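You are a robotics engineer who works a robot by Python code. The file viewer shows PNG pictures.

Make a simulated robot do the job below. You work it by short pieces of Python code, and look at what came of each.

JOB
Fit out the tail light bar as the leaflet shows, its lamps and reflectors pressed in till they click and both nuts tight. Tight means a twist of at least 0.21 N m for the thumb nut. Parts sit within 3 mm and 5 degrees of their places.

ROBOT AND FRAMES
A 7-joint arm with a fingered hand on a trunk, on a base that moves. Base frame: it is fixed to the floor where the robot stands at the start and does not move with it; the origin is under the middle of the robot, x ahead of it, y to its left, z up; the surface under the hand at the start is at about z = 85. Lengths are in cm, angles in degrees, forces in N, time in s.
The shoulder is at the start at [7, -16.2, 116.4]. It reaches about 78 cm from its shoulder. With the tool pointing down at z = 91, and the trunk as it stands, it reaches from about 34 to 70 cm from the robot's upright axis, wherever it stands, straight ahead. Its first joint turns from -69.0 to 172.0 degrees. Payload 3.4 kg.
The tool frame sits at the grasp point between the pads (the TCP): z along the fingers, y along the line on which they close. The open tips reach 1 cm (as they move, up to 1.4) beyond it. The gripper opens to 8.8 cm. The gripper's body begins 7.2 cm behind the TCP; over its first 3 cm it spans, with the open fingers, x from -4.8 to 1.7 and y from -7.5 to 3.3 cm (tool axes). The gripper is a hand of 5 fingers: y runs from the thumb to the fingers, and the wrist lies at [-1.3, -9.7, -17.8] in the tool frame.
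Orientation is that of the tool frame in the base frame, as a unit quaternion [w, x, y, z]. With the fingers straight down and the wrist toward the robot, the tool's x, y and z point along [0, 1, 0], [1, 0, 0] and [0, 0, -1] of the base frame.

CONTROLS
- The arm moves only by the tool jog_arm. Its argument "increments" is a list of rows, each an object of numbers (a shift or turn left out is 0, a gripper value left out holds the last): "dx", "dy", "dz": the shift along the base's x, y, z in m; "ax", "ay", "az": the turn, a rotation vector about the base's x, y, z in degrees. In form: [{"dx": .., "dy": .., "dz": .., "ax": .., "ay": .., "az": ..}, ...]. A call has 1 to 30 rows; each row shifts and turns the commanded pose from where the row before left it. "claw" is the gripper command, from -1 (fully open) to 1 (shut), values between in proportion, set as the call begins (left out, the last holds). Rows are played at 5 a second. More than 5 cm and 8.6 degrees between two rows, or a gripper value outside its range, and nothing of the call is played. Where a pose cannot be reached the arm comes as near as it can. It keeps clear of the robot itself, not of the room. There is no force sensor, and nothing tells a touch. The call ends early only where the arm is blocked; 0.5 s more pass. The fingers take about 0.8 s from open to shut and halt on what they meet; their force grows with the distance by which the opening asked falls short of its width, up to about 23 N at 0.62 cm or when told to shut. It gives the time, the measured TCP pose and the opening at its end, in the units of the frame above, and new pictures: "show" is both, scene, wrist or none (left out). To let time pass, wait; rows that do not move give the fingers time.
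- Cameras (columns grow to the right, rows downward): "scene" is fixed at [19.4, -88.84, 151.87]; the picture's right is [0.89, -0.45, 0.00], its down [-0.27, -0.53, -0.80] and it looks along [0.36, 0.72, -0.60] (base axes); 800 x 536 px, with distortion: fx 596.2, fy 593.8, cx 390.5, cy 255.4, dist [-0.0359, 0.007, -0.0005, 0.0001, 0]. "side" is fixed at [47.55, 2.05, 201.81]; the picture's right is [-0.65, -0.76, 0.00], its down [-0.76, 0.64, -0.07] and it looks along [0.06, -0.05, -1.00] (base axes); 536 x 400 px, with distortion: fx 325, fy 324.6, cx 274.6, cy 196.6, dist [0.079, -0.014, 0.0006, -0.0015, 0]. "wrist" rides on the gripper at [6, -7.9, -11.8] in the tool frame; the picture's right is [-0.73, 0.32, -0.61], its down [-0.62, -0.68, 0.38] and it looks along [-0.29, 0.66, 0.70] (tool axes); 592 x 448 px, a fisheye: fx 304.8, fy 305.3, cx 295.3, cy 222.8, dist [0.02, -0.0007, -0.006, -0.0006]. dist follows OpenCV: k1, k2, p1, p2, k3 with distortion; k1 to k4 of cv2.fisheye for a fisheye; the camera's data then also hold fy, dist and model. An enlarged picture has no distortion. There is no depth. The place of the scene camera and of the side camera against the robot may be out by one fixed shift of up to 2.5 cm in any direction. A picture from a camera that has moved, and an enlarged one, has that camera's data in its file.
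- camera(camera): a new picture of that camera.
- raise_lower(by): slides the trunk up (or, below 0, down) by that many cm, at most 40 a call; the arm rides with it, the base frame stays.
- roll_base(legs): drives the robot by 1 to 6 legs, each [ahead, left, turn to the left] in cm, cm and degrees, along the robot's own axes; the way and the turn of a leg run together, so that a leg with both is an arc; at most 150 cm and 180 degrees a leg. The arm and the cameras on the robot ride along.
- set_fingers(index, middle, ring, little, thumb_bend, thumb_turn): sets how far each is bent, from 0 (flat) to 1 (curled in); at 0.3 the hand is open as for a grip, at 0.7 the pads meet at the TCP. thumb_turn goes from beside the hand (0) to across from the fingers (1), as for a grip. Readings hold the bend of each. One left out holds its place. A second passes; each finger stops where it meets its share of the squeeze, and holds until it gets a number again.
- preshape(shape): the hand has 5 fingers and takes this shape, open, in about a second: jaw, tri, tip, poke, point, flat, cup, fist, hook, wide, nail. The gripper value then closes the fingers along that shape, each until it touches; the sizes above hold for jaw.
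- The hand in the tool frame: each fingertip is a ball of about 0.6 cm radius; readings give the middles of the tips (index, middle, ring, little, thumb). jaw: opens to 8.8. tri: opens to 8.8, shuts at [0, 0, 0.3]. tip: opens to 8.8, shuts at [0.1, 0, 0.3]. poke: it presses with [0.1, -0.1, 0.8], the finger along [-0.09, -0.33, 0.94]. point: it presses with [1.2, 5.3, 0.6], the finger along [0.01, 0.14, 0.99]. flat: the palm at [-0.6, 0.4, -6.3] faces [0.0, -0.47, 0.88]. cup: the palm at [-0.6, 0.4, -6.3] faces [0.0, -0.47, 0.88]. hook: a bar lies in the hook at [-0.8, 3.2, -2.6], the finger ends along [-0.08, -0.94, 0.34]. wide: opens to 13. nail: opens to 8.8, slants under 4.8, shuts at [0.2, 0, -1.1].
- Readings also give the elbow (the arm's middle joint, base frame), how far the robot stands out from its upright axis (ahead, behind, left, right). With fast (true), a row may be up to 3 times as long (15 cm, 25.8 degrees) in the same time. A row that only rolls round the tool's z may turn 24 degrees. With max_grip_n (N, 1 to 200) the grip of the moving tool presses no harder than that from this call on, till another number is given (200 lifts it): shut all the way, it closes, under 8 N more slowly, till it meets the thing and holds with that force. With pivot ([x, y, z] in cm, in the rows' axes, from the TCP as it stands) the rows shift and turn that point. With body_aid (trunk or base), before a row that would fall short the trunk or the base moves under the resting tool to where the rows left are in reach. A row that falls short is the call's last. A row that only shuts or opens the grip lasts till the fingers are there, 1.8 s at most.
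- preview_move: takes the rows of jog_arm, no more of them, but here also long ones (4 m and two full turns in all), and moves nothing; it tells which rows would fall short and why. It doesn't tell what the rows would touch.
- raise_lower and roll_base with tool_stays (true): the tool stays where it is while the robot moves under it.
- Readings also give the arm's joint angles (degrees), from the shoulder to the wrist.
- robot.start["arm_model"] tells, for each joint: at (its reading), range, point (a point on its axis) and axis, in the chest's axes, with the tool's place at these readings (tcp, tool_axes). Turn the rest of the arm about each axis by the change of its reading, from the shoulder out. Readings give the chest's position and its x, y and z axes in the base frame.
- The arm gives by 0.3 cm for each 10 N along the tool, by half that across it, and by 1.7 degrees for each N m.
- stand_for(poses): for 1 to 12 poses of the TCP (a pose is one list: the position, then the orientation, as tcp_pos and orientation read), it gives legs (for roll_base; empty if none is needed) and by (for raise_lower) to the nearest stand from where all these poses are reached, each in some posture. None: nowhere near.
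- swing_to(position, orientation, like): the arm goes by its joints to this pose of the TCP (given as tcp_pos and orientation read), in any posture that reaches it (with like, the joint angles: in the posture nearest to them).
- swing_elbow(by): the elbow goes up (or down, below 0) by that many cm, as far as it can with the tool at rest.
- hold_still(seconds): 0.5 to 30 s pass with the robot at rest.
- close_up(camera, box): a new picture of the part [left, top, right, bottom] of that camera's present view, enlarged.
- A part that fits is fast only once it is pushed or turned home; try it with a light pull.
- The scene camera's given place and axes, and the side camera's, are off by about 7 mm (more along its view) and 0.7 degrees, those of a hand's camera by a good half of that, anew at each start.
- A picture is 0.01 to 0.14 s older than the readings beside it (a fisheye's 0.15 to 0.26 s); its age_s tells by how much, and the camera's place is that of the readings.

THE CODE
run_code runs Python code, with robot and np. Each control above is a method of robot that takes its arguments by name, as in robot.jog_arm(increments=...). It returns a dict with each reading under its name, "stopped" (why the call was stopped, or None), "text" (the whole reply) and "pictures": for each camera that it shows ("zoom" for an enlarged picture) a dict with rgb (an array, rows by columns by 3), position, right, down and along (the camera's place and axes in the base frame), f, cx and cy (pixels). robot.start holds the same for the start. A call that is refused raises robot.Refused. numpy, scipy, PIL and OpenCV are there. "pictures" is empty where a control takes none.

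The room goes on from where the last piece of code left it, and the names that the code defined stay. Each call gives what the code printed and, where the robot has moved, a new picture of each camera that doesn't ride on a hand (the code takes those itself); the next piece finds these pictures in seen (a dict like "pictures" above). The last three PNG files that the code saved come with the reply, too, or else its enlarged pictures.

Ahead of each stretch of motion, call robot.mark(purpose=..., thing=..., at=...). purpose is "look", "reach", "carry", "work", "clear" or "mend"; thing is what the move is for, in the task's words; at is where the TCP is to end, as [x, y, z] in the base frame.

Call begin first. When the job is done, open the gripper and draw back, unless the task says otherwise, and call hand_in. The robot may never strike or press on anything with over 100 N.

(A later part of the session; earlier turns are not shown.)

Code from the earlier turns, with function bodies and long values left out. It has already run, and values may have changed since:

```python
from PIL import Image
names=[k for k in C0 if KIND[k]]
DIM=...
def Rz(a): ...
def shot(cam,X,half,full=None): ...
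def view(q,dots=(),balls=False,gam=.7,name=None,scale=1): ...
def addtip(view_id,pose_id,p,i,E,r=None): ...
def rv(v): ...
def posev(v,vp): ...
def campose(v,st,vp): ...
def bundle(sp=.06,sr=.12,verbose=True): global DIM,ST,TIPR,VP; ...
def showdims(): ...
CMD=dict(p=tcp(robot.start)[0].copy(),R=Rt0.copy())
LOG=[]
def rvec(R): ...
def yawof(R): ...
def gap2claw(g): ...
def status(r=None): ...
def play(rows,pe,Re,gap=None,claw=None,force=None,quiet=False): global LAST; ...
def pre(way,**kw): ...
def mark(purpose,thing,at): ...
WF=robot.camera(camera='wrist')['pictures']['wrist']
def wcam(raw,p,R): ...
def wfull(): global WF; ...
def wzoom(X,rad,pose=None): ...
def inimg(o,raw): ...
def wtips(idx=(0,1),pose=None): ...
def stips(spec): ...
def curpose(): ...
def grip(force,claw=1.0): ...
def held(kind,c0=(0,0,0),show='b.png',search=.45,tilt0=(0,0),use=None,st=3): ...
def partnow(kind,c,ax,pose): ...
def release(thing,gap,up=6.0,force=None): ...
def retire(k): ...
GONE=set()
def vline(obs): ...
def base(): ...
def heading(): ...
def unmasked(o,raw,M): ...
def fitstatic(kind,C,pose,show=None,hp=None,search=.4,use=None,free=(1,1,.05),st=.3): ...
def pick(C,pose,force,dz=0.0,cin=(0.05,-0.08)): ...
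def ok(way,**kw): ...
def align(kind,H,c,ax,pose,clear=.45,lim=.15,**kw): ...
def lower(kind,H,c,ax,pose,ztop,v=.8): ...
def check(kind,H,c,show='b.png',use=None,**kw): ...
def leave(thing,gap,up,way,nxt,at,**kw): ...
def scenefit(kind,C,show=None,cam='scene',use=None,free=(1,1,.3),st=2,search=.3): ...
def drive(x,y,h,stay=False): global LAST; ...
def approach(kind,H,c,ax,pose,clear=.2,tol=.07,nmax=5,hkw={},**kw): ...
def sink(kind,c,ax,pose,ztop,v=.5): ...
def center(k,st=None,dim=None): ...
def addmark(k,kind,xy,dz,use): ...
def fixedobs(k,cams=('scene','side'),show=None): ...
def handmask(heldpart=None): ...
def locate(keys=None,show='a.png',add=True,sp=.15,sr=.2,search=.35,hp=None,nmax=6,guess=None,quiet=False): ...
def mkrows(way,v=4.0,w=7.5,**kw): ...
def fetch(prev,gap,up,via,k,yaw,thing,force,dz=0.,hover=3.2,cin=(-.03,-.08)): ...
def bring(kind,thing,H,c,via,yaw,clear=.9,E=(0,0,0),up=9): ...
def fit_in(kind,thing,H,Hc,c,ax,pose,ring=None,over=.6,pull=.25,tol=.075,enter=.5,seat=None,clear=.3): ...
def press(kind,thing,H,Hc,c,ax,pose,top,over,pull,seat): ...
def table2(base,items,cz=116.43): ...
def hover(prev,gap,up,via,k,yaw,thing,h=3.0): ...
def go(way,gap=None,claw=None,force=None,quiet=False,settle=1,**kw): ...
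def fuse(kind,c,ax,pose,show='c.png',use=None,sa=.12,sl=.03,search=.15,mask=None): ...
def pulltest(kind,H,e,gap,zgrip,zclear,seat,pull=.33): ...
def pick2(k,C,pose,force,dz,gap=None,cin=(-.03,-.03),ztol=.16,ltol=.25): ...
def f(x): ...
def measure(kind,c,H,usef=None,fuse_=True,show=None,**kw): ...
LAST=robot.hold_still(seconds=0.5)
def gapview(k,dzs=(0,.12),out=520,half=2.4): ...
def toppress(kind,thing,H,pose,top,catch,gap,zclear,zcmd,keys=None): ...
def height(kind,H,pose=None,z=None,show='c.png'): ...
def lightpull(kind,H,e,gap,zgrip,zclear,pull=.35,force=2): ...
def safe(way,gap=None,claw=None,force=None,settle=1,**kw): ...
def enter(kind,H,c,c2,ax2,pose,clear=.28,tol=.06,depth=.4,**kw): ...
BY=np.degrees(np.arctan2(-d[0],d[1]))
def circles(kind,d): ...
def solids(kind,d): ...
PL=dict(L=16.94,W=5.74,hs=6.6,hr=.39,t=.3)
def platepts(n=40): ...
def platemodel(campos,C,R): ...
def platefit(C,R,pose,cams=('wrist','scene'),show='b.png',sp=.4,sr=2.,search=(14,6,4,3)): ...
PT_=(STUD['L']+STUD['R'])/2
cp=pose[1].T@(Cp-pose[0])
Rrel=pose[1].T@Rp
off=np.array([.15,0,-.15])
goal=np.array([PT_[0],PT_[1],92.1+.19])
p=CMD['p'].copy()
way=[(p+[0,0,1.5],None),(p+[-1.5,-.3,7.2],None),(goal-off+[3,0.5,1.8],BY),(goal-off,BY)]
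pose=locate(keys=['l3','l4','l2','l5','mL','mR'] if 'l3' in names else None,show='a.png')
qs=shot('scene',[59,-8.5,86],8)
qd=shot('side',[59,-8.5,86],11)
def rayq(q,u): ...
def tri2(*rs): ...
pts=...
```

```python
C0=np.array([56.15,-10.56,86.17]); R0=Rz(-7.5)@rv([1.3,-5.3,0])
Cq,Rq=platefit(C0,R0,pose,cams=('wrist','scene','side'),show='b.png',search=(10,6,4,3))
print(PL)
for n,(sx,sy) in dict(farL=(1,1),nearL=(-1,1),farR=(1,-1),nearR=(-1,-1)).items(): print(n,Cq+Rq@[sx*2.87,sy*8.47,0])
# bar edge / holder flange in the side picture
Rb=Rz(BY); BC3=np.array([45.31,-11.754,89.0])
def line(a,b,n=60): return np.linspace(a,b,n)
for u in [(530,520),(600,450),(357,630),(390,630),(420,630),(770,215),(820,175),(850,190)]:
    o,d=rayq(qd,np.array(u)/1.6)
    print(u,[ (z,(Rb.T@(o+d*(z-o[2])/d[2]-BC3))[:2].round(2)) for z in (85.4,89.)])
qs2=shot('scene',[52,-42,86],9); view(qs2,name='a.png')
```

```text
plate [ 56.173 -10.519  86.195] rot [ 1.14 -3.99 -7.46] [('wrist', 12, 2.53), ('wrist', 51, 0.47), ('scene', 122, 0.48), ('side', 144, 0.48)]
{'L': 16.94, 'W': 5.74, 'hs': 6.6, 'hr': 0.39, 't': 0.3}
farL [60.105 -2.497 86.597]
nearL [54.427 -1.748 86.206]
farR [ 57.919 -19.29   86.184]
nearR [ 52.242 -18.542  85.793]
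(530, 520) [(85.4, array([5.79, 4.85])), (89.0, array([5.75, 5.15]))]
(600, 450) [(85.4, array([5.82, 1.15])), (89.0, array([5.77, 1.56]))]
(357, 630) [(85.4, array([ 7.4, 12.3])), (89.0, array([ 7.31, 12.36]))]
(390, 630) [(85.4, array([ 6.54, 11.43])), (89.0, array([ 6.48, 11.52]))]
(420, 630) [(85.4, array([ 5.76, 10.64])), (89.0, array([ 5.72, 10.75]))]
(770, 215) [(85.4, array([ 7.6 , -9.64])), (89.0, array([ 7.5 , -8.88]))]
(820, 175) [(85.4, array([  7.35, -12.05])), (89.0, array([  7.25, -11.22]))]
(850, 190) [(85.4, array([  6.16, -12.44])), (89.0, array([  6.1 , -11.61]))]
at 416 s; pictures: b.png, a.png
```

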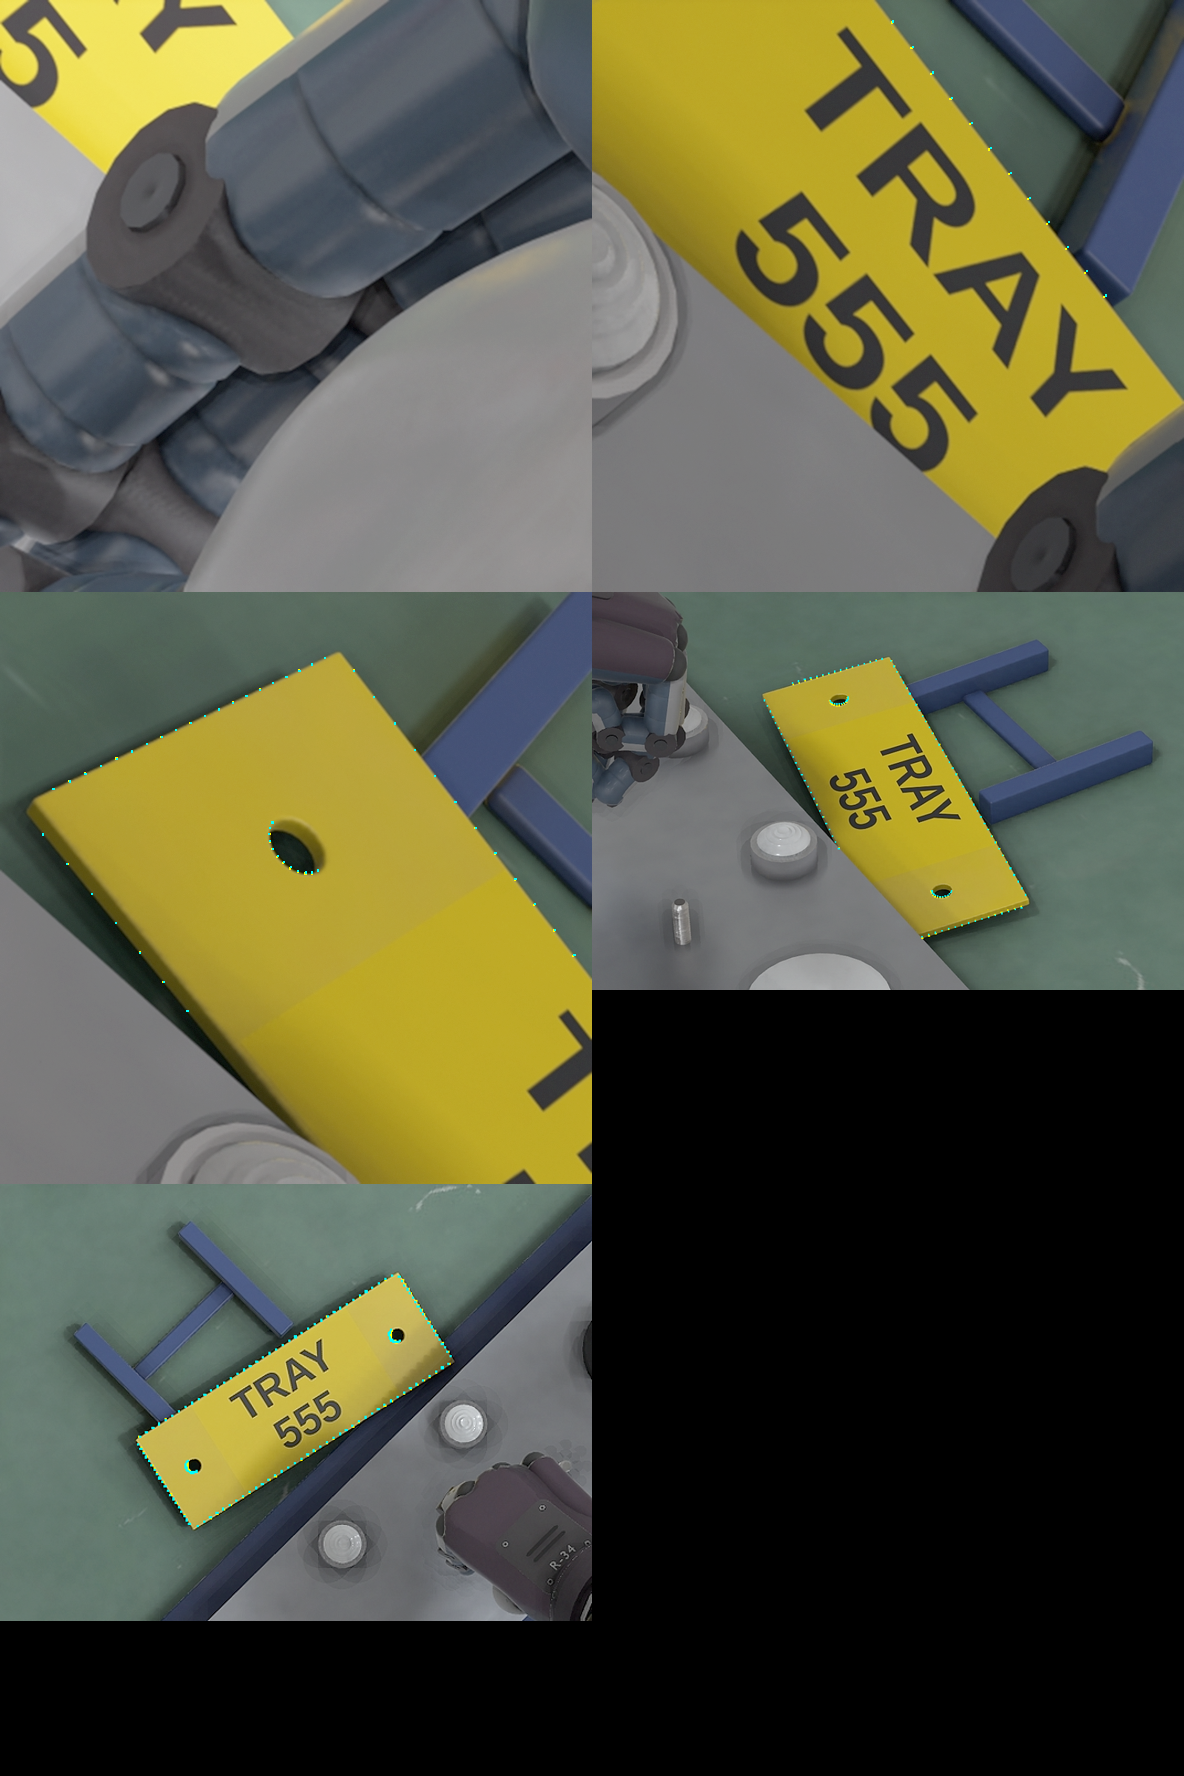

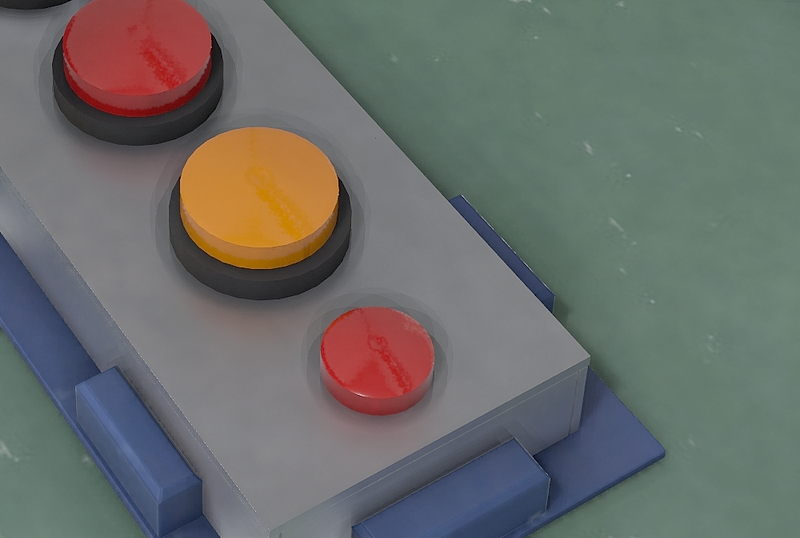

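```python
PY=-7.46
Gp=Cq+Rq@[0,1.3,0]
mark('mend','plate',Gp)
p=CMD['p'].copy()
way=[(np.array([Gp[0]-2,Gp[1]-.3,92.6]),PY),(np.array([Gp[0],Gp[1],90.6]),PY)]
safe(way,gap=6.6,settle=3,v=3.2,blend=2)
pose=locate(keys=['l3','l2','mL','nutR'],show=None)
Cq2,Rq2=platefit(Cq,Rq,pose,cams=('wrist','scene','side'),show=None,search=(8,6,4,3))
print(LAST['fingertips'],LAST['bend'])
qs=shot('scene',pose[0]+[0,0,1.5],6); view(qs,name='a.png',balls=True,gam=.55,scale=1.4)
raw=wzoom(pose[0]+pose[1]@[0,0,-.5],5.,pose); qw=wcam(raw,*pose); view(qw,name='b.png',gam=.55,scale=1.6)
qd=shot('side',pose[0],8); view(qd,name='c.png',gam=.6,scale=1.6)
```

```text
t 418.1 tcp [56.43 -9.19 90.4 ] yaw -7.2 | off cmd [ 0.089  0.04  -0.2  ] [-0.227  0.258  0.242] gap 6.53 stopped None
locate [ 0.08  0.04 -0.13] [('mL', 153, 0.26), ('nutR', 173, 0.27)]
true-cmd [ 0.164  0.084 -0.326] [-0.3  0.2  0.2]
plate [ 56.186 -10.504  86.152] rot [ 0.91 -5.93 -7.64] [('wrist', 21, 0.26), ('wrist', 17, 0.26), ('wrist', 50, 0.26), ('scene', 112, 0.29), ('side', 108, 0.75)]
[[0.78, 3.88, 0.4], [-0.72, 3.89, 0.25], [-2.07, -0.63, -4.78], [-3.03, -0.58, -5.2], [-0.03, -3.94, 0.2]] [0.4, 0.4, 0.95, 0.96, 0.41, 0.99]
at 418 s; pictures: scene, side, a.png, b.png, c.png
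```

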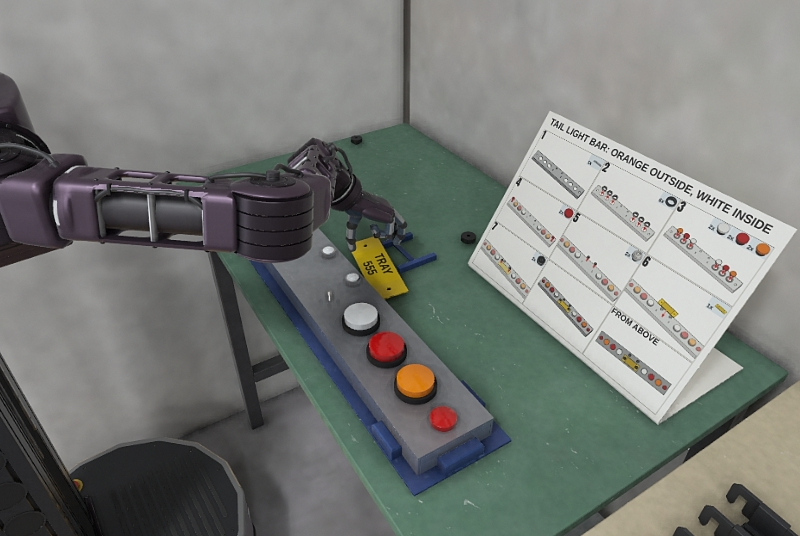

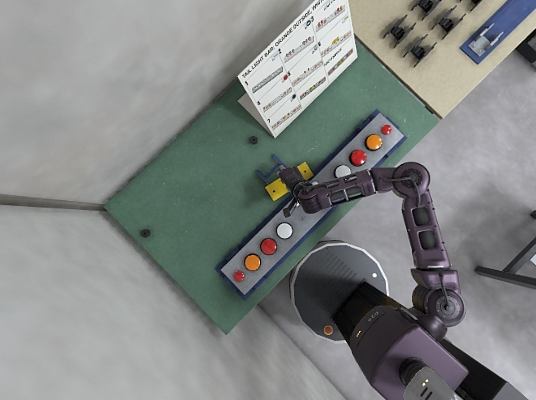

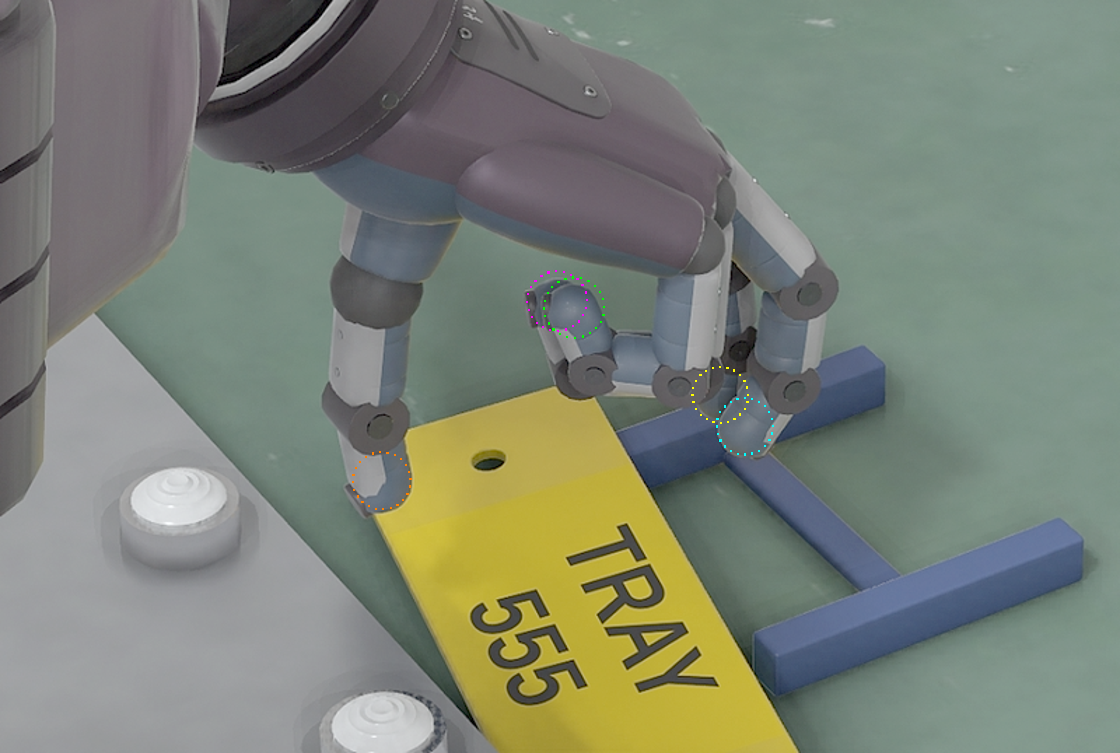

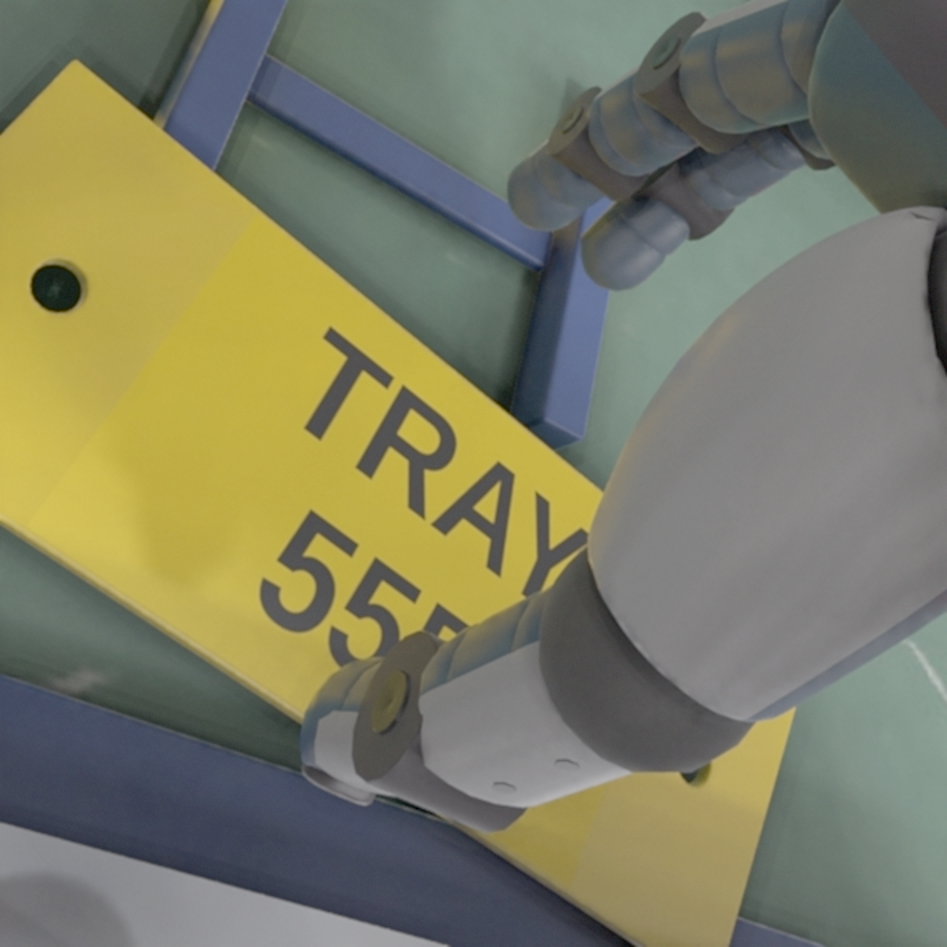

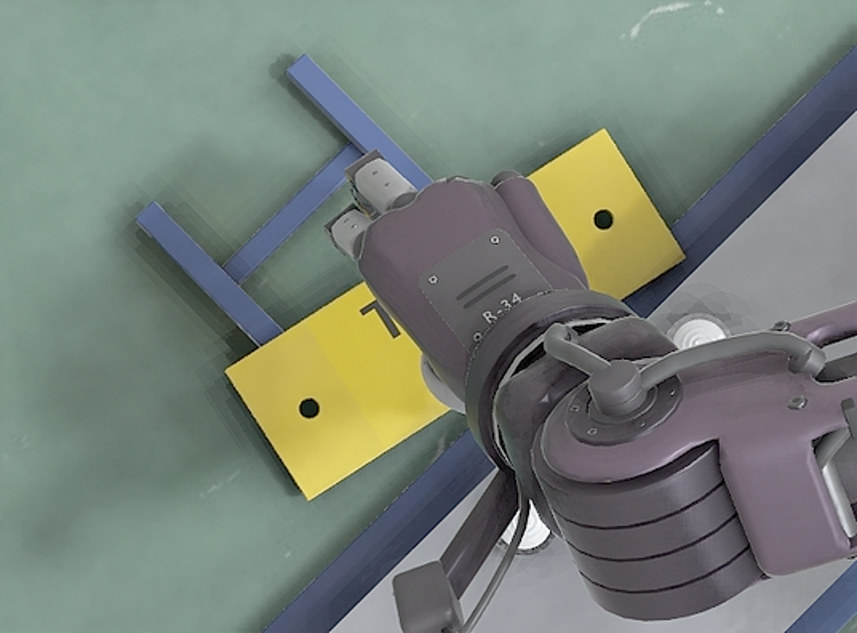

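```python
p_,R_=pose
def toolpt(q,u,xpl):
    o,d=rayq(q,u); o=R_.T@(o-p_); d=R_.T@d; return o+d*(xpl-o[0])/d[0]
for n,u,x in [('thumb ball',(381,480),0),('thumb IP screw',(379,427),-.65),('thumb IP ctr',(366,418),0),('thumb MCP',(376,290),0),('thumb MCP back',(331,290),0),('thumb IP back',(323,400),0),('nail tip',(358,505),0),
              ('mid ball',(745,427),-.72),('mid DIP',(793,391),-1.37),('mid PIP',(810,295),-1.37),('ring PIP',(680,385),-2.8),('thumb meta back',(345,205),0),('palm back',(315,175),0)]:
    print(n,toolpt(qs,np.array(u)/1.4,x))
def wpt(u,xpl):
    q=wcam(raw,np.zeros(3),np.eye(3)); o,d=rayq(q,np.array(u)/1.6); return o+d*(xpl-o[0])/d[0]
for n,u,x in [('thumb IP screw',(390,698),.65),('index DIP',(573,120),1.43),('index PIP',(667,52),1.43),('thumb ball',(350,735),0)]: print('w',n,wpt(u,x))
Cq,Rq=Cq2,Rq2
for n,(sx,sy) in dict(farL=(1,8.47),nearL=(-1,8.47),farR=(1,-8.47),nearR=(-1,-8.47),near1=(-1,1.3),far1=(1,1.3),near2=(-1,2.5),far2=(1,2.5)).items():
    X=Cq+Rq@[sx*2.87,sy,0]; print(n,X,'bar frame',(Rb.T@(X-BC3))[:2])
for u in [(0,678),(150,718),(300,765),(0,825),(440,945),(740,918),(860,945)]:
    o,d=rayq(qw,np.array(u)/1.6)
    print(u,[ (z,(Rb.T@(o+d*(z-o[2])/d[2]-BC3))[:2].round(2)) for z in (85.3,85.45,89.)])
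for u in [(513,400),(563,447),(585,438),(160,118),(213,168)]:
    o,d=rayq(qw,np.array(u)/1.6); print(u,[(z,(o+d*(z-o[2])/d[2]).round(2)) for z in (85.03,86.2)])
```

```text
thumb ball [ 0.    -3.997  0.118]
thumb IP screw [-0.65  -4.148 -1.686]
thumb IP ctr [ 0.    -4.242 -1.514]
thumb MCP [ 0.    -3.877 -4.59 ]
thumb MCP back [ 0.    -4.818 -4.803]
thumb IP back [ 0.    -5.132 -2.177]
nail tip [ 0.    -4.524  0.629]
mid ball [-0.72   3.845  0.19 ]
mid DIP [-1.37   4.687 -0.949]
mid PIP [-1.37   5.058 -3.273]
ring PIP [-2.8    1.679 -2.721]
thumb meta back [ 0.    -4.421 -6.747]
palm back [ 0.    -5.    -7.579]
w thumb IP screw [ 0.65  -4.157 -1.317]
w index DIP [ 1.43   4.002 -1.013]
w index PIP [ 1.43   4.134 -2.902]
w thumb ball [ 0.    -4.052  0.543]
farL [60.132 -2.493 86.637] bar frame [15.465  8.142]
nearL [54.473 -1.727 86.051] bar frame [9.878 9.324]
farR [ 57.899 -19.281  86.252] bar frame [11.999 -8.435]
nearR [ 52.24  -18.515  85.666] bar frame [ 6.413 -7.254]
near1 [53.528 -8.832 85.888] bar frame [8.412 2.307]
far1 [59.187 -9.599 86.474] bar frame [13.998  1.126]
near2 [53.687 -7.643 85.916] bar frame [8.657 3.481]
far2 [59.345 -8.409 86.501] bar frame [14.244  2.3  ]
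(0, 678) [(85.3, array([7.6 , 5.27])), (85.45, array([7.58, 5.3 ])), (89.0, array([6.97, 6.14]))]
(150, 718) [(85.3, array([7.71, 3.22])), (85.45, array([7.68, 3.27])), (89.0, array([7.05, 4.54]))]
(300, 765) [(85.3, array([7.74, 0.87])), (85.45, array([7.71, 0.95])), (89.0, array([7.08, 2.7 ]))]
(0, 825) [(85.3, array([6.07, 4.57])), (85.45, array([6.06, 4.61])), (89.0, array([5.77, 5.6 ]))]
(440, 945) [(85.3, array([ 6.08, -2.07])), (85.45, array([ 6.07, -1.97])), (89.0, array([5.78, 0.4 ]))]
(740, 918) [(85.3, array([ 7.63, -8.08])), (85.45, array([ 7.61, -7.93])), (89.0, array([ 7.  , -4.31]))]
(860, 945) [(85.3, array([  7.83, -11.22])), (85.45, array([  7.8 , -11.04])), (89.0, array([ 7.15, -6.78]))]
(513, 400) [(85.03, array([ 60.14, -12.17,  85.03])), (86.2, array([ 59.41, -11.49,  86.2 ]))]
(563, 447) [(85.03, array([ 59.84, -13.5 ,  85.03])), (86.2, array([ 59.13, -12.73,  86.2 ]))]
(585, 438) [(85.03, array([ 60.27, -13.94,  85.03])), (86.2, array([ 59.53, -13.14,  86.2 ]))]
(160, 118) [(85.03, array([61.16, -4.15, 85.03])), (86.2, array([60.37, -4.01, 86.2 ]))]
(213, 168) [(85.03, array([60.89, -5.3 , 85.03])), (86.2, array([60.11, -5.09, 86.2 ]))]
at 418 s; pictures: none, as the robot has not moved
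```

```python
last=None
for c,r in LOG:
    T=np.array(r['fingertips'])[[0,1,4]]; g=r['finger_gap']
    if g<1: continue
    A=np.c_[2*T[:,:2],np.ones(3)]; s=np.linalg.solve(A,(T[:,:2]**2).sum(1)); Rr=np.sqrt(s[2]+s[0]**2+s[1]**2)
    if last is not None and abs(g-last)<.04: continue
    last=g
    print(r['t'],r['shape'],'gap',g,'R-0.6 %.2f'%(Rr-.6),'z',T[:,2],'dx %.2f'%(T[0,0]-T[1,0]),'tcpz',r['tcp_pos'][2])
```

```text
29] dx 1.50 tcpz 86.82
9.7 tri gap 5.12 R-0.6 2.60 z [0.33 0.32 0.29] dx 1.45 tcpz 92.28
14.0 tri gap 7.13 R-0.6 3.71 z [0.33 0.34 0.15] dx 1.47 tcpz 96.81
20.7 tri gap 4.95 R-0.6 2.68 z [0.31 0.28 0.11] dx 1.50 tcpz 87.01
30.2 tri gap 7.69 R-0.6 4.05 z [0.43 0.31 0.31] dx 1.43 tcpz 89.93
34.6 tri gap 7.55 R-0.6 3.81 z [0.43 0.4  0.3 ] dx 1.50 tcpz 90.44
37.2 tri gap 5.45 R-0.6 2.72 z [0.32 0.28 0.27] dx 1.46 tcpz 86.97
41.2 tri gap 5.25 R-0.6 2.66 z [0.37 0.27 0.31] dx 1.57 tcpz 91.86
44.5 tri gap 7.16 R-0.6 3.72 z [0.44 0.26 0.28] dx 1.41 tcpz 90.03
49.5 tri gap 7.21 R-0.6 3.78 z [0.44 0.33 0.28] dx 1.42 tcpz 90.34
52.1 tri gap 5.2 R-0.6 2.66 z [0.28 0.33 0.37] dx 1.39 tcpz 87.08
57.1 tri gap 5.03 R-0.6 2.65 z [0.34 0.33 0.37] dx 1.52 tcpz 91.68
58.6 tri gap 5.15 R-0.6 2.66 z [0.29 0.32 0.35] dx 1.47 tcpz 90.53
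59.7 tri gap 5.09 R-0.6 2.62 z [0.33 0.26 0.3 ] dx 1.53 tcpz 90.87
60.8 tri gap 5.03 R-0.6 2.62 z [0.45 0.26 0.19] dx 1.50 tcpz 90.72
61.9 tri gap 5.16 R-0.6 2.63 z [0.45 0.26 0.29] dx 1.50 tcpz 90.09
64.4 tri gap 7.62 R-0.6 3.74 z [0.36 0.36 0.27] dx 1.45 tcpz 96.94
73.3 tri gap 5.03 R-0.6 2.66 z [0.48 0.3  0.29] dx 1.59 tcpz 86.73
87.2 tri gap 7.75 R-0.6 3.98 z [0.35 0.34 0.41] dx 1.41 tcpz 90.06
90.6 tri gap 7.43 R-0.6 3.76 z [0.2  0.36 0.26] dx 1.41 tcpz 90.14
93.6 tri gap 5.15 R-0.6 2.62 z [0.34 0.32 0.27] dx 1.36 tcpz 87.05
97.6 tri gap 5.11 R-0.6 2.60 z [0.34 0.24 0.27] dx 1.46 tcpz 90.77
103.8 tri gap 6.82 R-0.6 3.42 z [0.25 0.31 0.28] dx 1.40 tcpz 89.99
107.0 tri gap 6.72 R-0.6 3.40 z [0.25 0.33 0.28] dx 1.35 tcpz 91.41
110.3 tri gap 4.11 R-0.6 2.23 z [0.31 0.32 0.27] dx 1.43 tcpz 87.97
114.2 tri gap 3.98 R-0.6 2.22 z [0.31 0.32 0.26] dx 1.43 tcpz 93.72
119.0 tri gap 3.77 R-0.6 2.15 z [0.35 0.32 0.26] dx 1.22 tcpz 90.79
121.2 tri gap 3.72 R-0.6 2.16 z [0.35 0.33 0.26] dx 1.23 tcpz 90.83
122.5 tri gap 6.58 R-0.6 3.43 z [0.38 0.31 0.16] dx 1.40 tcpz 91.06
128.6 tri gap 4.14 R-0.6 2.23 z [0.3  0.36 0.27] dx 1.44 tcpz 87.89
132.3 tri gap 4.08 R-0.6 2.18 z [0.32 0.36 0.27] dx 1.43 tcpz 93.63
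135.8 tri gap 3.73 R-0.6 2.19 z [0.32 0.26 0.16] dx 1.42 tcpz 90.82
138.4 tri gap 6.6 R-0.6 3.41 z [0.35 0.4  0.15] dx 1.46 tcpz 91.16
142.9 tri gap 6.55 R-0.6 3.41 z [0.35 0.4  0.15] dx 1.46 tcpz 91.16
145.6 tri gap 4.39 R-0.6 2.27 z [0.31 0.23 0.24] dx 1.46 tcpz 87.97
148.7 tri gap 4.1 R-0.6 2.19 z [0.33 0.32 0.31] dx 1.50 tcpz 93.72
152.8 tri gap 3.75 R-0.6 2.23 z [0.35 0.32 0.12] dx 1.53 tcpz 90.78
154.1 tri gap 3.69 R-0.6 2.26 z [0.35 0.32 0.2 ] dx 1.53 tcpz 91.08
155.4 tri gap 6.7 R-0.6 3.37 z [0.42 0.31 0.15] dx 1.47 tcpz 91.12
162.2 tri gap 4.74 R-0.6 2.51 z [0.43 0.23 0.21] dx 1.46 tcpz 88.11
165.8 tri gap 4.02 R-0.6 2.17 z [0.37 0.3  0.37] dx 1.44 tcpz 93.82
169.3 tri gap 4.06 R-0.6 2.19 z [0.34 0.29 0.31] dx 1.30 tcpz 92.57
170.7 tri gap 3.76 R-0.6 2.14 z [0.38 0.25 0.28] dx 1.57 tcpz 91.0
171.6 tri gap 3.7 R-0.6 2.14 z [0.38 0.25 0.28] dx 1.57 tcpz 91.19
174.4 tri gap 6.57 R-0.6 3.37 z [0.42 0.32 0.17] dx 1.40 tcpz 96.8
182.9 tri gap 4.33 R-0.6 2.27 z [0.31 0.27 0.22] dx 1.35 tcpz 87.96
187.9 tri gap 4.03 R-0.6 2.19 z [0.31 0.35 0.22] dx 1.56 tcpz 93.64
188.6 tri gap 3.99 R-0.6 2.17 z [0.31 0.47 0.31] dx 1.59 tcpz 93.18
189.4 tri gap 3.94 R-0.6 2.16 z [0.31 0.47 0.24] dx 1.59 tcpz 93.11
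195.6 tri gap 3.79 R-0.6 2.16 z [0.31 0.33 0.16] dx 1.49 tcpz 90.85
196.9 tri gap 3.74 R-0.6 2.15 z [0.36 0.33 0.16] dx 1.38 tcpz 91.03
198.3 tri gap 6.6 R-0.6 3.41 z [0.42 0.34 0.19] dx 1.54 tcpz 91.1
207.2 tri gap 4.16 R-0.6 2.22 z [0.37 0.25 0.35] dx 1.43 tcpz 88.1
209.8 tri gap 4.05 R-0.6 2.23 z [0.35 0.36 0.23] dx 1.55 tcpz 96.9
217.6 tri gap 3.96 R-0.6 2.23 z [0.27 0.45 0.18] dx 1.59 tcpz 92.28
219.1 tri gap 3.65 R-0.6 2.19 z [0.34 0.36 0.27] dx 1.42 tcpz 90.98
220.2 tri gap 3.59 R-0.6 2.19 z [0.34 0.36 0.27] dx 1.42 tcpz 91.09
221.5 tri gap 6.35 R-0.6 3.43 z [0.27 0.27 0.14] dx 1.51 tcpz 91.21
224.6 tri gap 6.76 R-0.6 3.41 z [0.27 0.27 0.26] dx 1.51 tcpz 90.14
225.8 tri gap 4.83 R-0.6 2.57 z [0.25 0.31 0.23] dx 1.52 tcpz 87.08
226.7 tri gap 4.87 R-0.6 2.57 z [0.25 0.31 0.23] dx 1.52 tcpz 86.82
228.1 tri gap 2.76 R-0.6 1.45 z [0.27 0.37 0.24] dx 1.43 tcpz 86.73
231.7 tri gap 2.64 R-0.6 1.46 z [0.25 0.39 0.24] dx 1.47 tcpz 91.71
232.8 tri gap 2.51 R-0.6 1.44 z [0.33 0.42 0.34] dx 1.63 tcpz 91.03
235.1 tri gap 2.61 R-0.6 1.44 z [0.33 0.33 0.29] dx 1.63 tcpz 90.34
238.2 tri gap 4.39 R-0.6 2.30 z [0.36 0.31 0.28] dx 1.54 tcpz 90.04
239.8 tri gap 2.43 R-0.6 1.47 z [0.37 0.24 0.23] dx 1.52 tcpz 90.03
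240.9 tri gap 2.29 R-0.6 1.39 z [0.35 0.3  0.23] dx 1.49 tcpz 89.9
243.4 tri gap 2.6 R-0.6 1.47 z [0.35 0.34 0.23] dx 1.52 tcpz 91.11
247.1 tri gap 4.49 R-0.6 2.36 z [0.19 0.3  0.25] dx 1.52 tcpz 90.0
248.2 tri gap 4.33 R-0.6 2.23 z [0.31 0.3  0.25] dx 1.70 tcpz 91.28
257.2 tri gap 2.61 R-0.6 1.38 z [0.3  0.21 0.16] dx 1.46 tcpz 89.96
258.3 tri gap 2.35 R-0.6 1.36 z [0.31 0.21 0.16] dx 1.46 tcpz 90.14
259.8 tri gap 5.11 R-0.6 2.61 z [0.43 0.29 0.29] dx 1.46 tcpz 90.38
269.3 tri gap 2.58 R-0.6 1.51 z [0.35 0.28 0.23] dx 1.66 tcpz 86.99
272.4 tri gap 2.71 R-0.6 1.46 z [0.33 0.26 0.19] dx 1.40 tcpz 91.69
278.2 tri gap 4.35 R-0.6 2.28 z [0.31 0.33 0.32] dx 1.46 tcpz 90.15
285.3 tri gap 4.24 R-0.6 2.26 z [0.48 0.23 0.28] dx 1.39 tcpz 91.39
287.5 tri gap 2.82 R-0.6 1.62 z [0.44 0.26 0.25] dx 1.38 tcpz 90.08
289.0 tri gap 2.35 R-0.6 1.46 z [0.31 0.38 0.17] dx 1.64 tcpz 90.23
290.5 tri gap 2.68 R-0.6 1.48 z [0.25 0.3  0.18] dx 1.42 tcpz 91.4
294.7 tri gap 4.31 R-0.6 2.30 z [0.42 0.44 0.25] dx 1.39 tcpz 90.16
301.9 tri gap 4.25 R-0.6 2.21 z [0.23 0.27 0.31] dx 1.41 tcpz 91.44
303.8 tri gap 2.99 R-0.6 1.61 z [0.46 0.28 0.23] dx 1.49 tcpz 90.05
304.9 tri gap 2.22 R-0.6 1.39 z [0.25 0.3  0.23] dx 1.55 tcpz 90.05
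306.3 tri gap 4.27 R-0.6 2.17 z [0.35 0.4  0.24] dx 1.45 tcpz 90.21
309.4 tri gap 4.22 R-0.6 2.17 z [0.35 0.4  0.24] dx 1.45 tcpz 89.86
312.6 tri gap 1.89 R-0.6 1.14 z [0.27 0.27 0.17] dx 1.52 tcpz 87.07
315.0 tri gap 1.71 R-0.6 1.06 z [0.31 0.34 0.2 ] dx 1.67 tcpz 91.79
317.5 tri gap 1.76 R-0.6 1.04 z [0.31 0.34 0.16] dx 1.67 tcpz 90.99
318.6 tri gap 1.8 R-0.6 1.04 z [0.31 0.34 0.16] dx 1.67 tcpz 91.28
323.0 tri gap 3.56 R-0.6 1.87 z [0.25 0.28 0.19] dx 1.38 tcpz 90.14
330.3 tri gap 3.51 R-0.6 1.93 z [0.39 0.31 0.16] dx 1.28 tcpz 91.57
333.1 tri gap 1.6 R-0.6 1.01 z [0.31 0.32 0.2 ] dx 1.76 tcpz 89.97
333.6 tri gap 1.49 R-0.6 1.03 z [0.31 0.32 0.18] dx 1.76 tcpz 90.0
335.6 tri gap 3.4 R-0.6 1.78 z [0.31 0.32 0.16] dx 1.65 tcpz 90.25
337.3 tri gap 2.1 R-0.6 1.03 z [0.45 0.32 0.14] dx 1.54 tcpz 90.05
342.4 tri gap 3.48 R-0.6 1.82 z [0.29 0.31 0.19] dx 1.55 tcpz 90.26
349.5 tri gap 3.37 R-0.6 1.77 z [0.39 0.29 0.15] dx 1.43 tcpz 91.71
352.0 tri gap 2.63 R-0.6 1.45 z [0.31 0.28 0.17] dx 1.39 tcpz 90.05
353.7 tri gap 2.09 R-0.6 1.37 z [0.42 0.29 0.27] dx 1.52 tcpz 90.15
354.9 tri gap 4.63 R-0.6 2.38 z [0.26 0.31 0.34] dx 1.39 tcpz 90.13
361.3 tri gap 2.87 R-0.6 1.58 z [0.39 0.3  0.25] dx 1.32 tcpz 90.07
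363.0 tri gap 2.61 R-0.6 1.43 z [0.34 0.3  0.31] dx 1.35 tcpz 91.23
366.6 tri gap 4.27 R-0.6 2.22 z [0.31 0.29 0.3 ] dx 1.43 tcpz 90.06
373.7 tri gap 4.2 R-0.6 2.25 z [0.28 0.31 0.17] dx 1.48 tcpz 91.53
376.0 tri gap 2.9 R-0.6 1.61 z [0.31 0.39 0.29] dx 1.42 tcpz 90.1
377.5 tri gap 2.82 R-0.6 1.59 z [0.3  0.37 0.31] dx 1.57 tcpz 90.12
378.8 tri gap 4.39 R-0.6 2.31 z [0.33 0.42 0.28] dx 1.44 tcpz 90.16
385.1 tri gap 3.64 R-0.6 1.89 z [0.44 0.33 0.3 ] dx 1.50 tcpz 86.93
386.7 tri gap 1.79 R-0.6 1.06 z [0.33 0.24 0.22] dx 1.43 tcpz 86.95
390.2 tri gap 1.71 R-0.6 1.10 z [0.33 0.28 0.22] dx 1.62 tcpz 91.44
395.5 tri gap 3.5 R-0.6 1.85 z [0.27 0.27 0.37] dx 1.51 tcpz 90.09
402.4 tri gap 3.18 R-0.6 1.73 z [0.44 0.41 0.15] dx 1.43 tcpz 91.53
404.4 tri gap 2.39 R-0.6 1.52 z [0.42 0.23 0.24] dx 1.36 tcpz 90.06
407.1 tri gap 3.75 R-0.6 1.93 z [0.23 0.26 0.27] dx 1.57 tcpz 90.03
409.3 tri gap 7.09 R-0.6 3.66 z [0.28 0.25 0.25] dx 1.53 tcpz 89.47
412.4 tri gap 5.38 R-0.6 2.76 z [0.38 0.29 0.31] dx 1.61 tcpz 86.64
418.1 tri gap 6.53 R-0.6 3.35 z [0.4  0.25 0.2 ] dx 1.50 tcpz 90.4
at 418 s; pictures: none, as the robot has not moved
```

```python
PY=-7.6; u=Rz(PY)@[1,0,0.]; vL=Rz(PY)@[0,1,0.]
N=Cq+Rq@[-2.87,.85,0]; T0=N+u*3.12; T0[2]=86.28
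e=pose[0]-CMD['p']; t=T0-e
mark('mend','plate',T0)
go([([t[0],t[1],89.6],PY),([t[0],t[1],t[2]+.7],PY)],v=1.6,blend=1,settle=3)
pose=locate(keys=['mL','nutR','l3'],show=None,add=False)
Cq2,Rq2=platefit(Cq,Rq,pose,cams=('wrist','scene','side'),show=None,search=(8,6,4,3))
def tipsW(pose): return pose[0]+np.array(LAST['fingertips'])@pose[1].T
def rel(pose,C,R): return (tipsW(pose)[[0,1,4]]-C)@R
print('tips in plate frame',rel(pose,Cq2,Rq2)); print('goal',T0,'now',pose[0])
qs=shot('scene',pose[0]+[0,0,.5],6); view(qs,name='a.png',balls=True,gam=.55,scale=1.2)
raw=wzoom(pose[0]+pose[1]@[0,0,.5],5.,pose); qw=wcam(raw,*pose); view(qw,name='b.png',gam=.55,scale=1.4)
```

```text
t 420.0 tcp [56.49 -9.67 87.15] yaw -7.7 | off cmd [ 0.093  0.105 -0.156] [-0.313  0.183 -0.104] gap 6.53 stopped None
locate [ 0.01 -0.07 -0.12] [('mL', 135, 0.28), ('nutR', 180, 0.26)]
true-cmd [ 0.103  0.03  -0.273] [-0.3  0.3 -0.2]
plate [ 56.178 -10.515  86.168] rot [ 0.87 -5.82 -7.63] [('wrist', 31, 0.23), ('wrist', 8, 0.26), ('wrist', 52, 0.38), ('scene', 88, 0.46), ('side', 110, 0.5)]
tips in plate frame [[ 4.12   1.576 -0.002]
 [ 4.144  0.081  0.189]
 [-3.638  0.805  1.031]]
goal [56.562 -9.691 86.28 ] now [56.5   -9.745 87.033]
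at 420 s; pictures: scene, side, a.png, b.png
```

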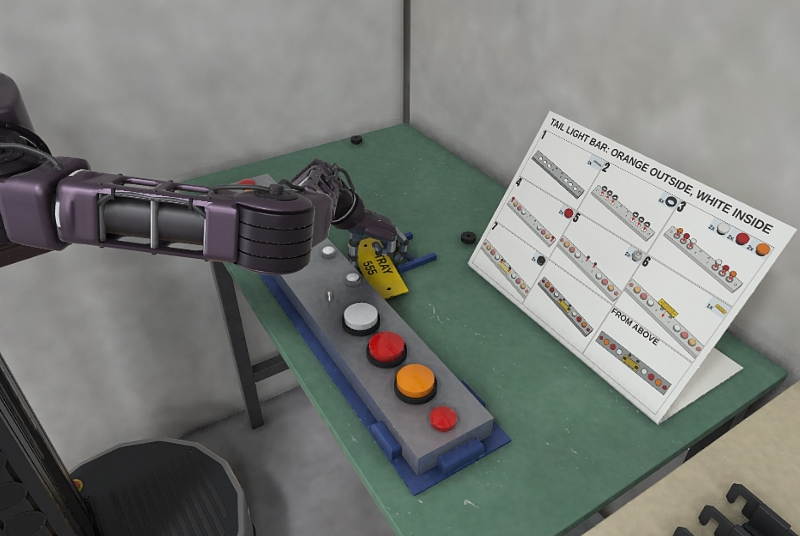

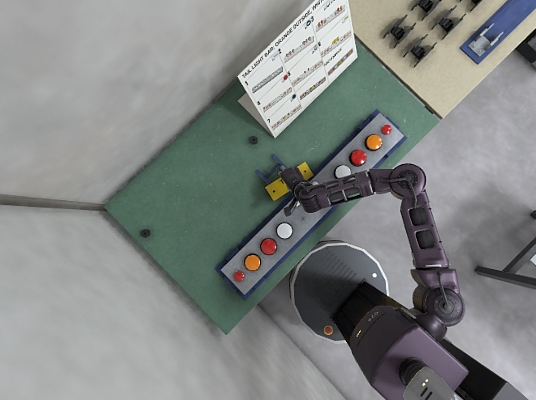

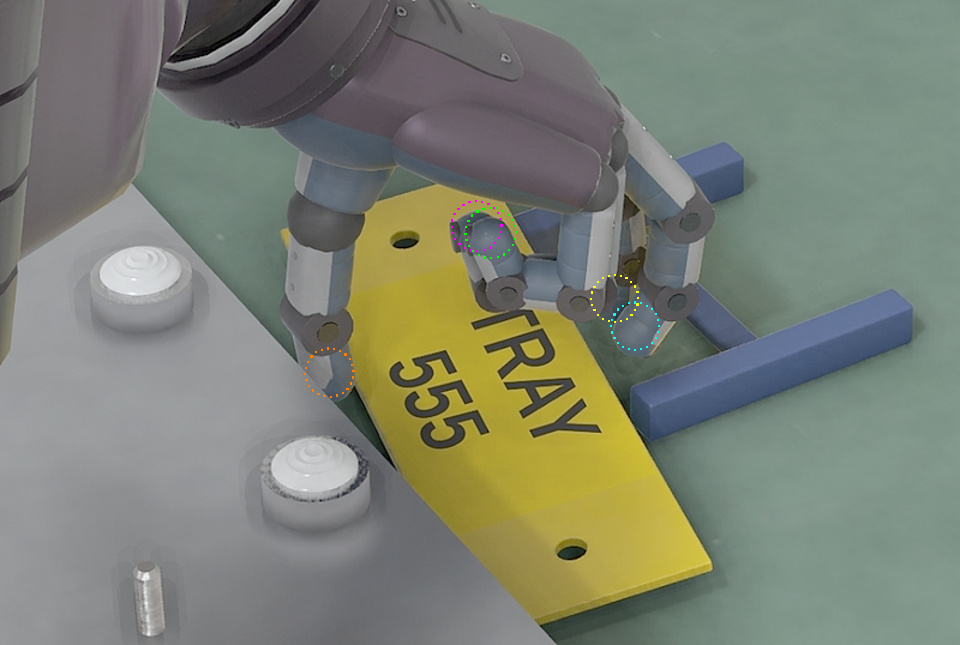

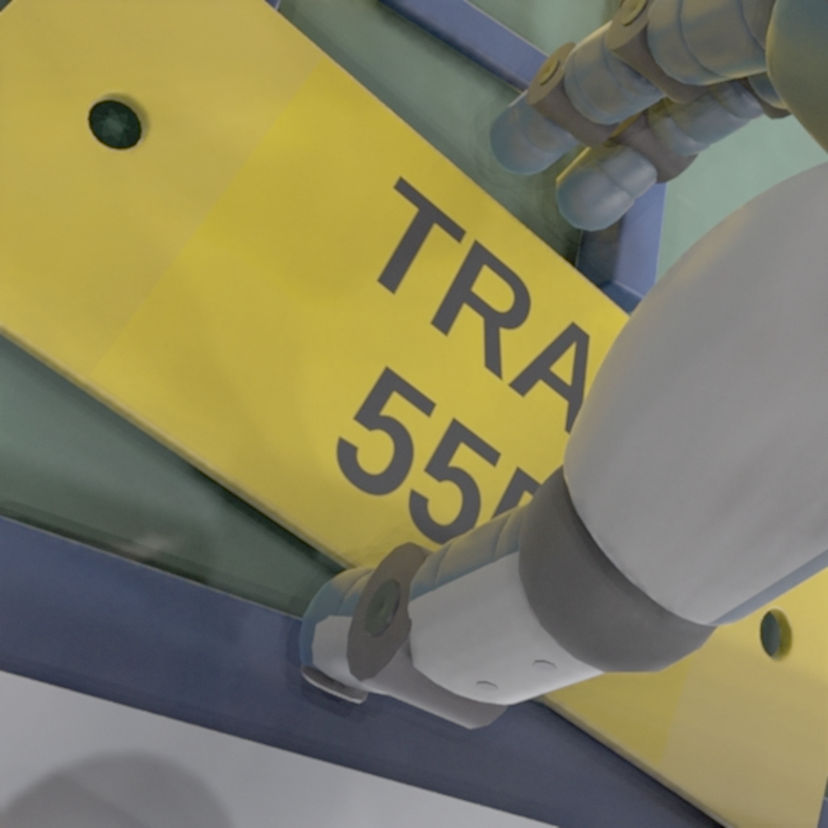

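```python
p=CMD['p'].copy()
mark('mend','plate',pose[0]+u*.7+[0,0,-.8])
a=p+[0,0,-.8]+vL*.05
go([(a,None),(a+u*.88,None),(a+u*.68,None)],v=.3,blend=.05,settle=3)
pose=locate(keys=['mL','nutR','l3'],show=None,add=False)
Cq2,Rq2=platefit(Cq+u*.4,Rq,pose,cams=('wrist','scene','side'),show='c.png',search=(14,8,6,4,3),sr=4)
print('tips in plate frame',rel(pose,Cq2,Rq2)); print('now',pose[0])
qs=shot('scene',pose[0]+[0,0,.5],6); view(qs,name='a.png',balls=True,gam=.55,scale=1.2)
raw=wzoom(pose[0]+pose[1]@[0,0,.5],5.,pose); qw=wcam(raw,*pose); view(qw,name='b.png',gam=.55,scale=1.4)
```

```text
t 422.5 tcp [57.22 -9.68 86.33] yaw -7.7 | off cmd [ 0.142  0.135 -0.176] [-0.313  0.183 -0.104] gap 6.57 stopped None
locate [-0.03 -0.11 -0.05] [('nutR', 181, 0.25)]
true-cmd [ 0.107  0.025 -0.222] [-0.3  0.2 -0.2]
plate [ 56.638 -10.636  86.158] rot [ 3.3  0.  -8.3] [('wrist', 32, 0.25), ('wrist', 6, 0.13), ('wrist', 56, 0.23), ('scene', 90, 0.49), ('side', 109, 0.26)]
tips in plate frame [[ 4.292  1.712 -0.37 ]
 [ 4.316  0.224 -0.126]
 [-3.52   0.843 -0.128]]
now [57.185 -9.79  86.283]
at 423 s; pictures: scene, side, c.png, a.png, b.png
```

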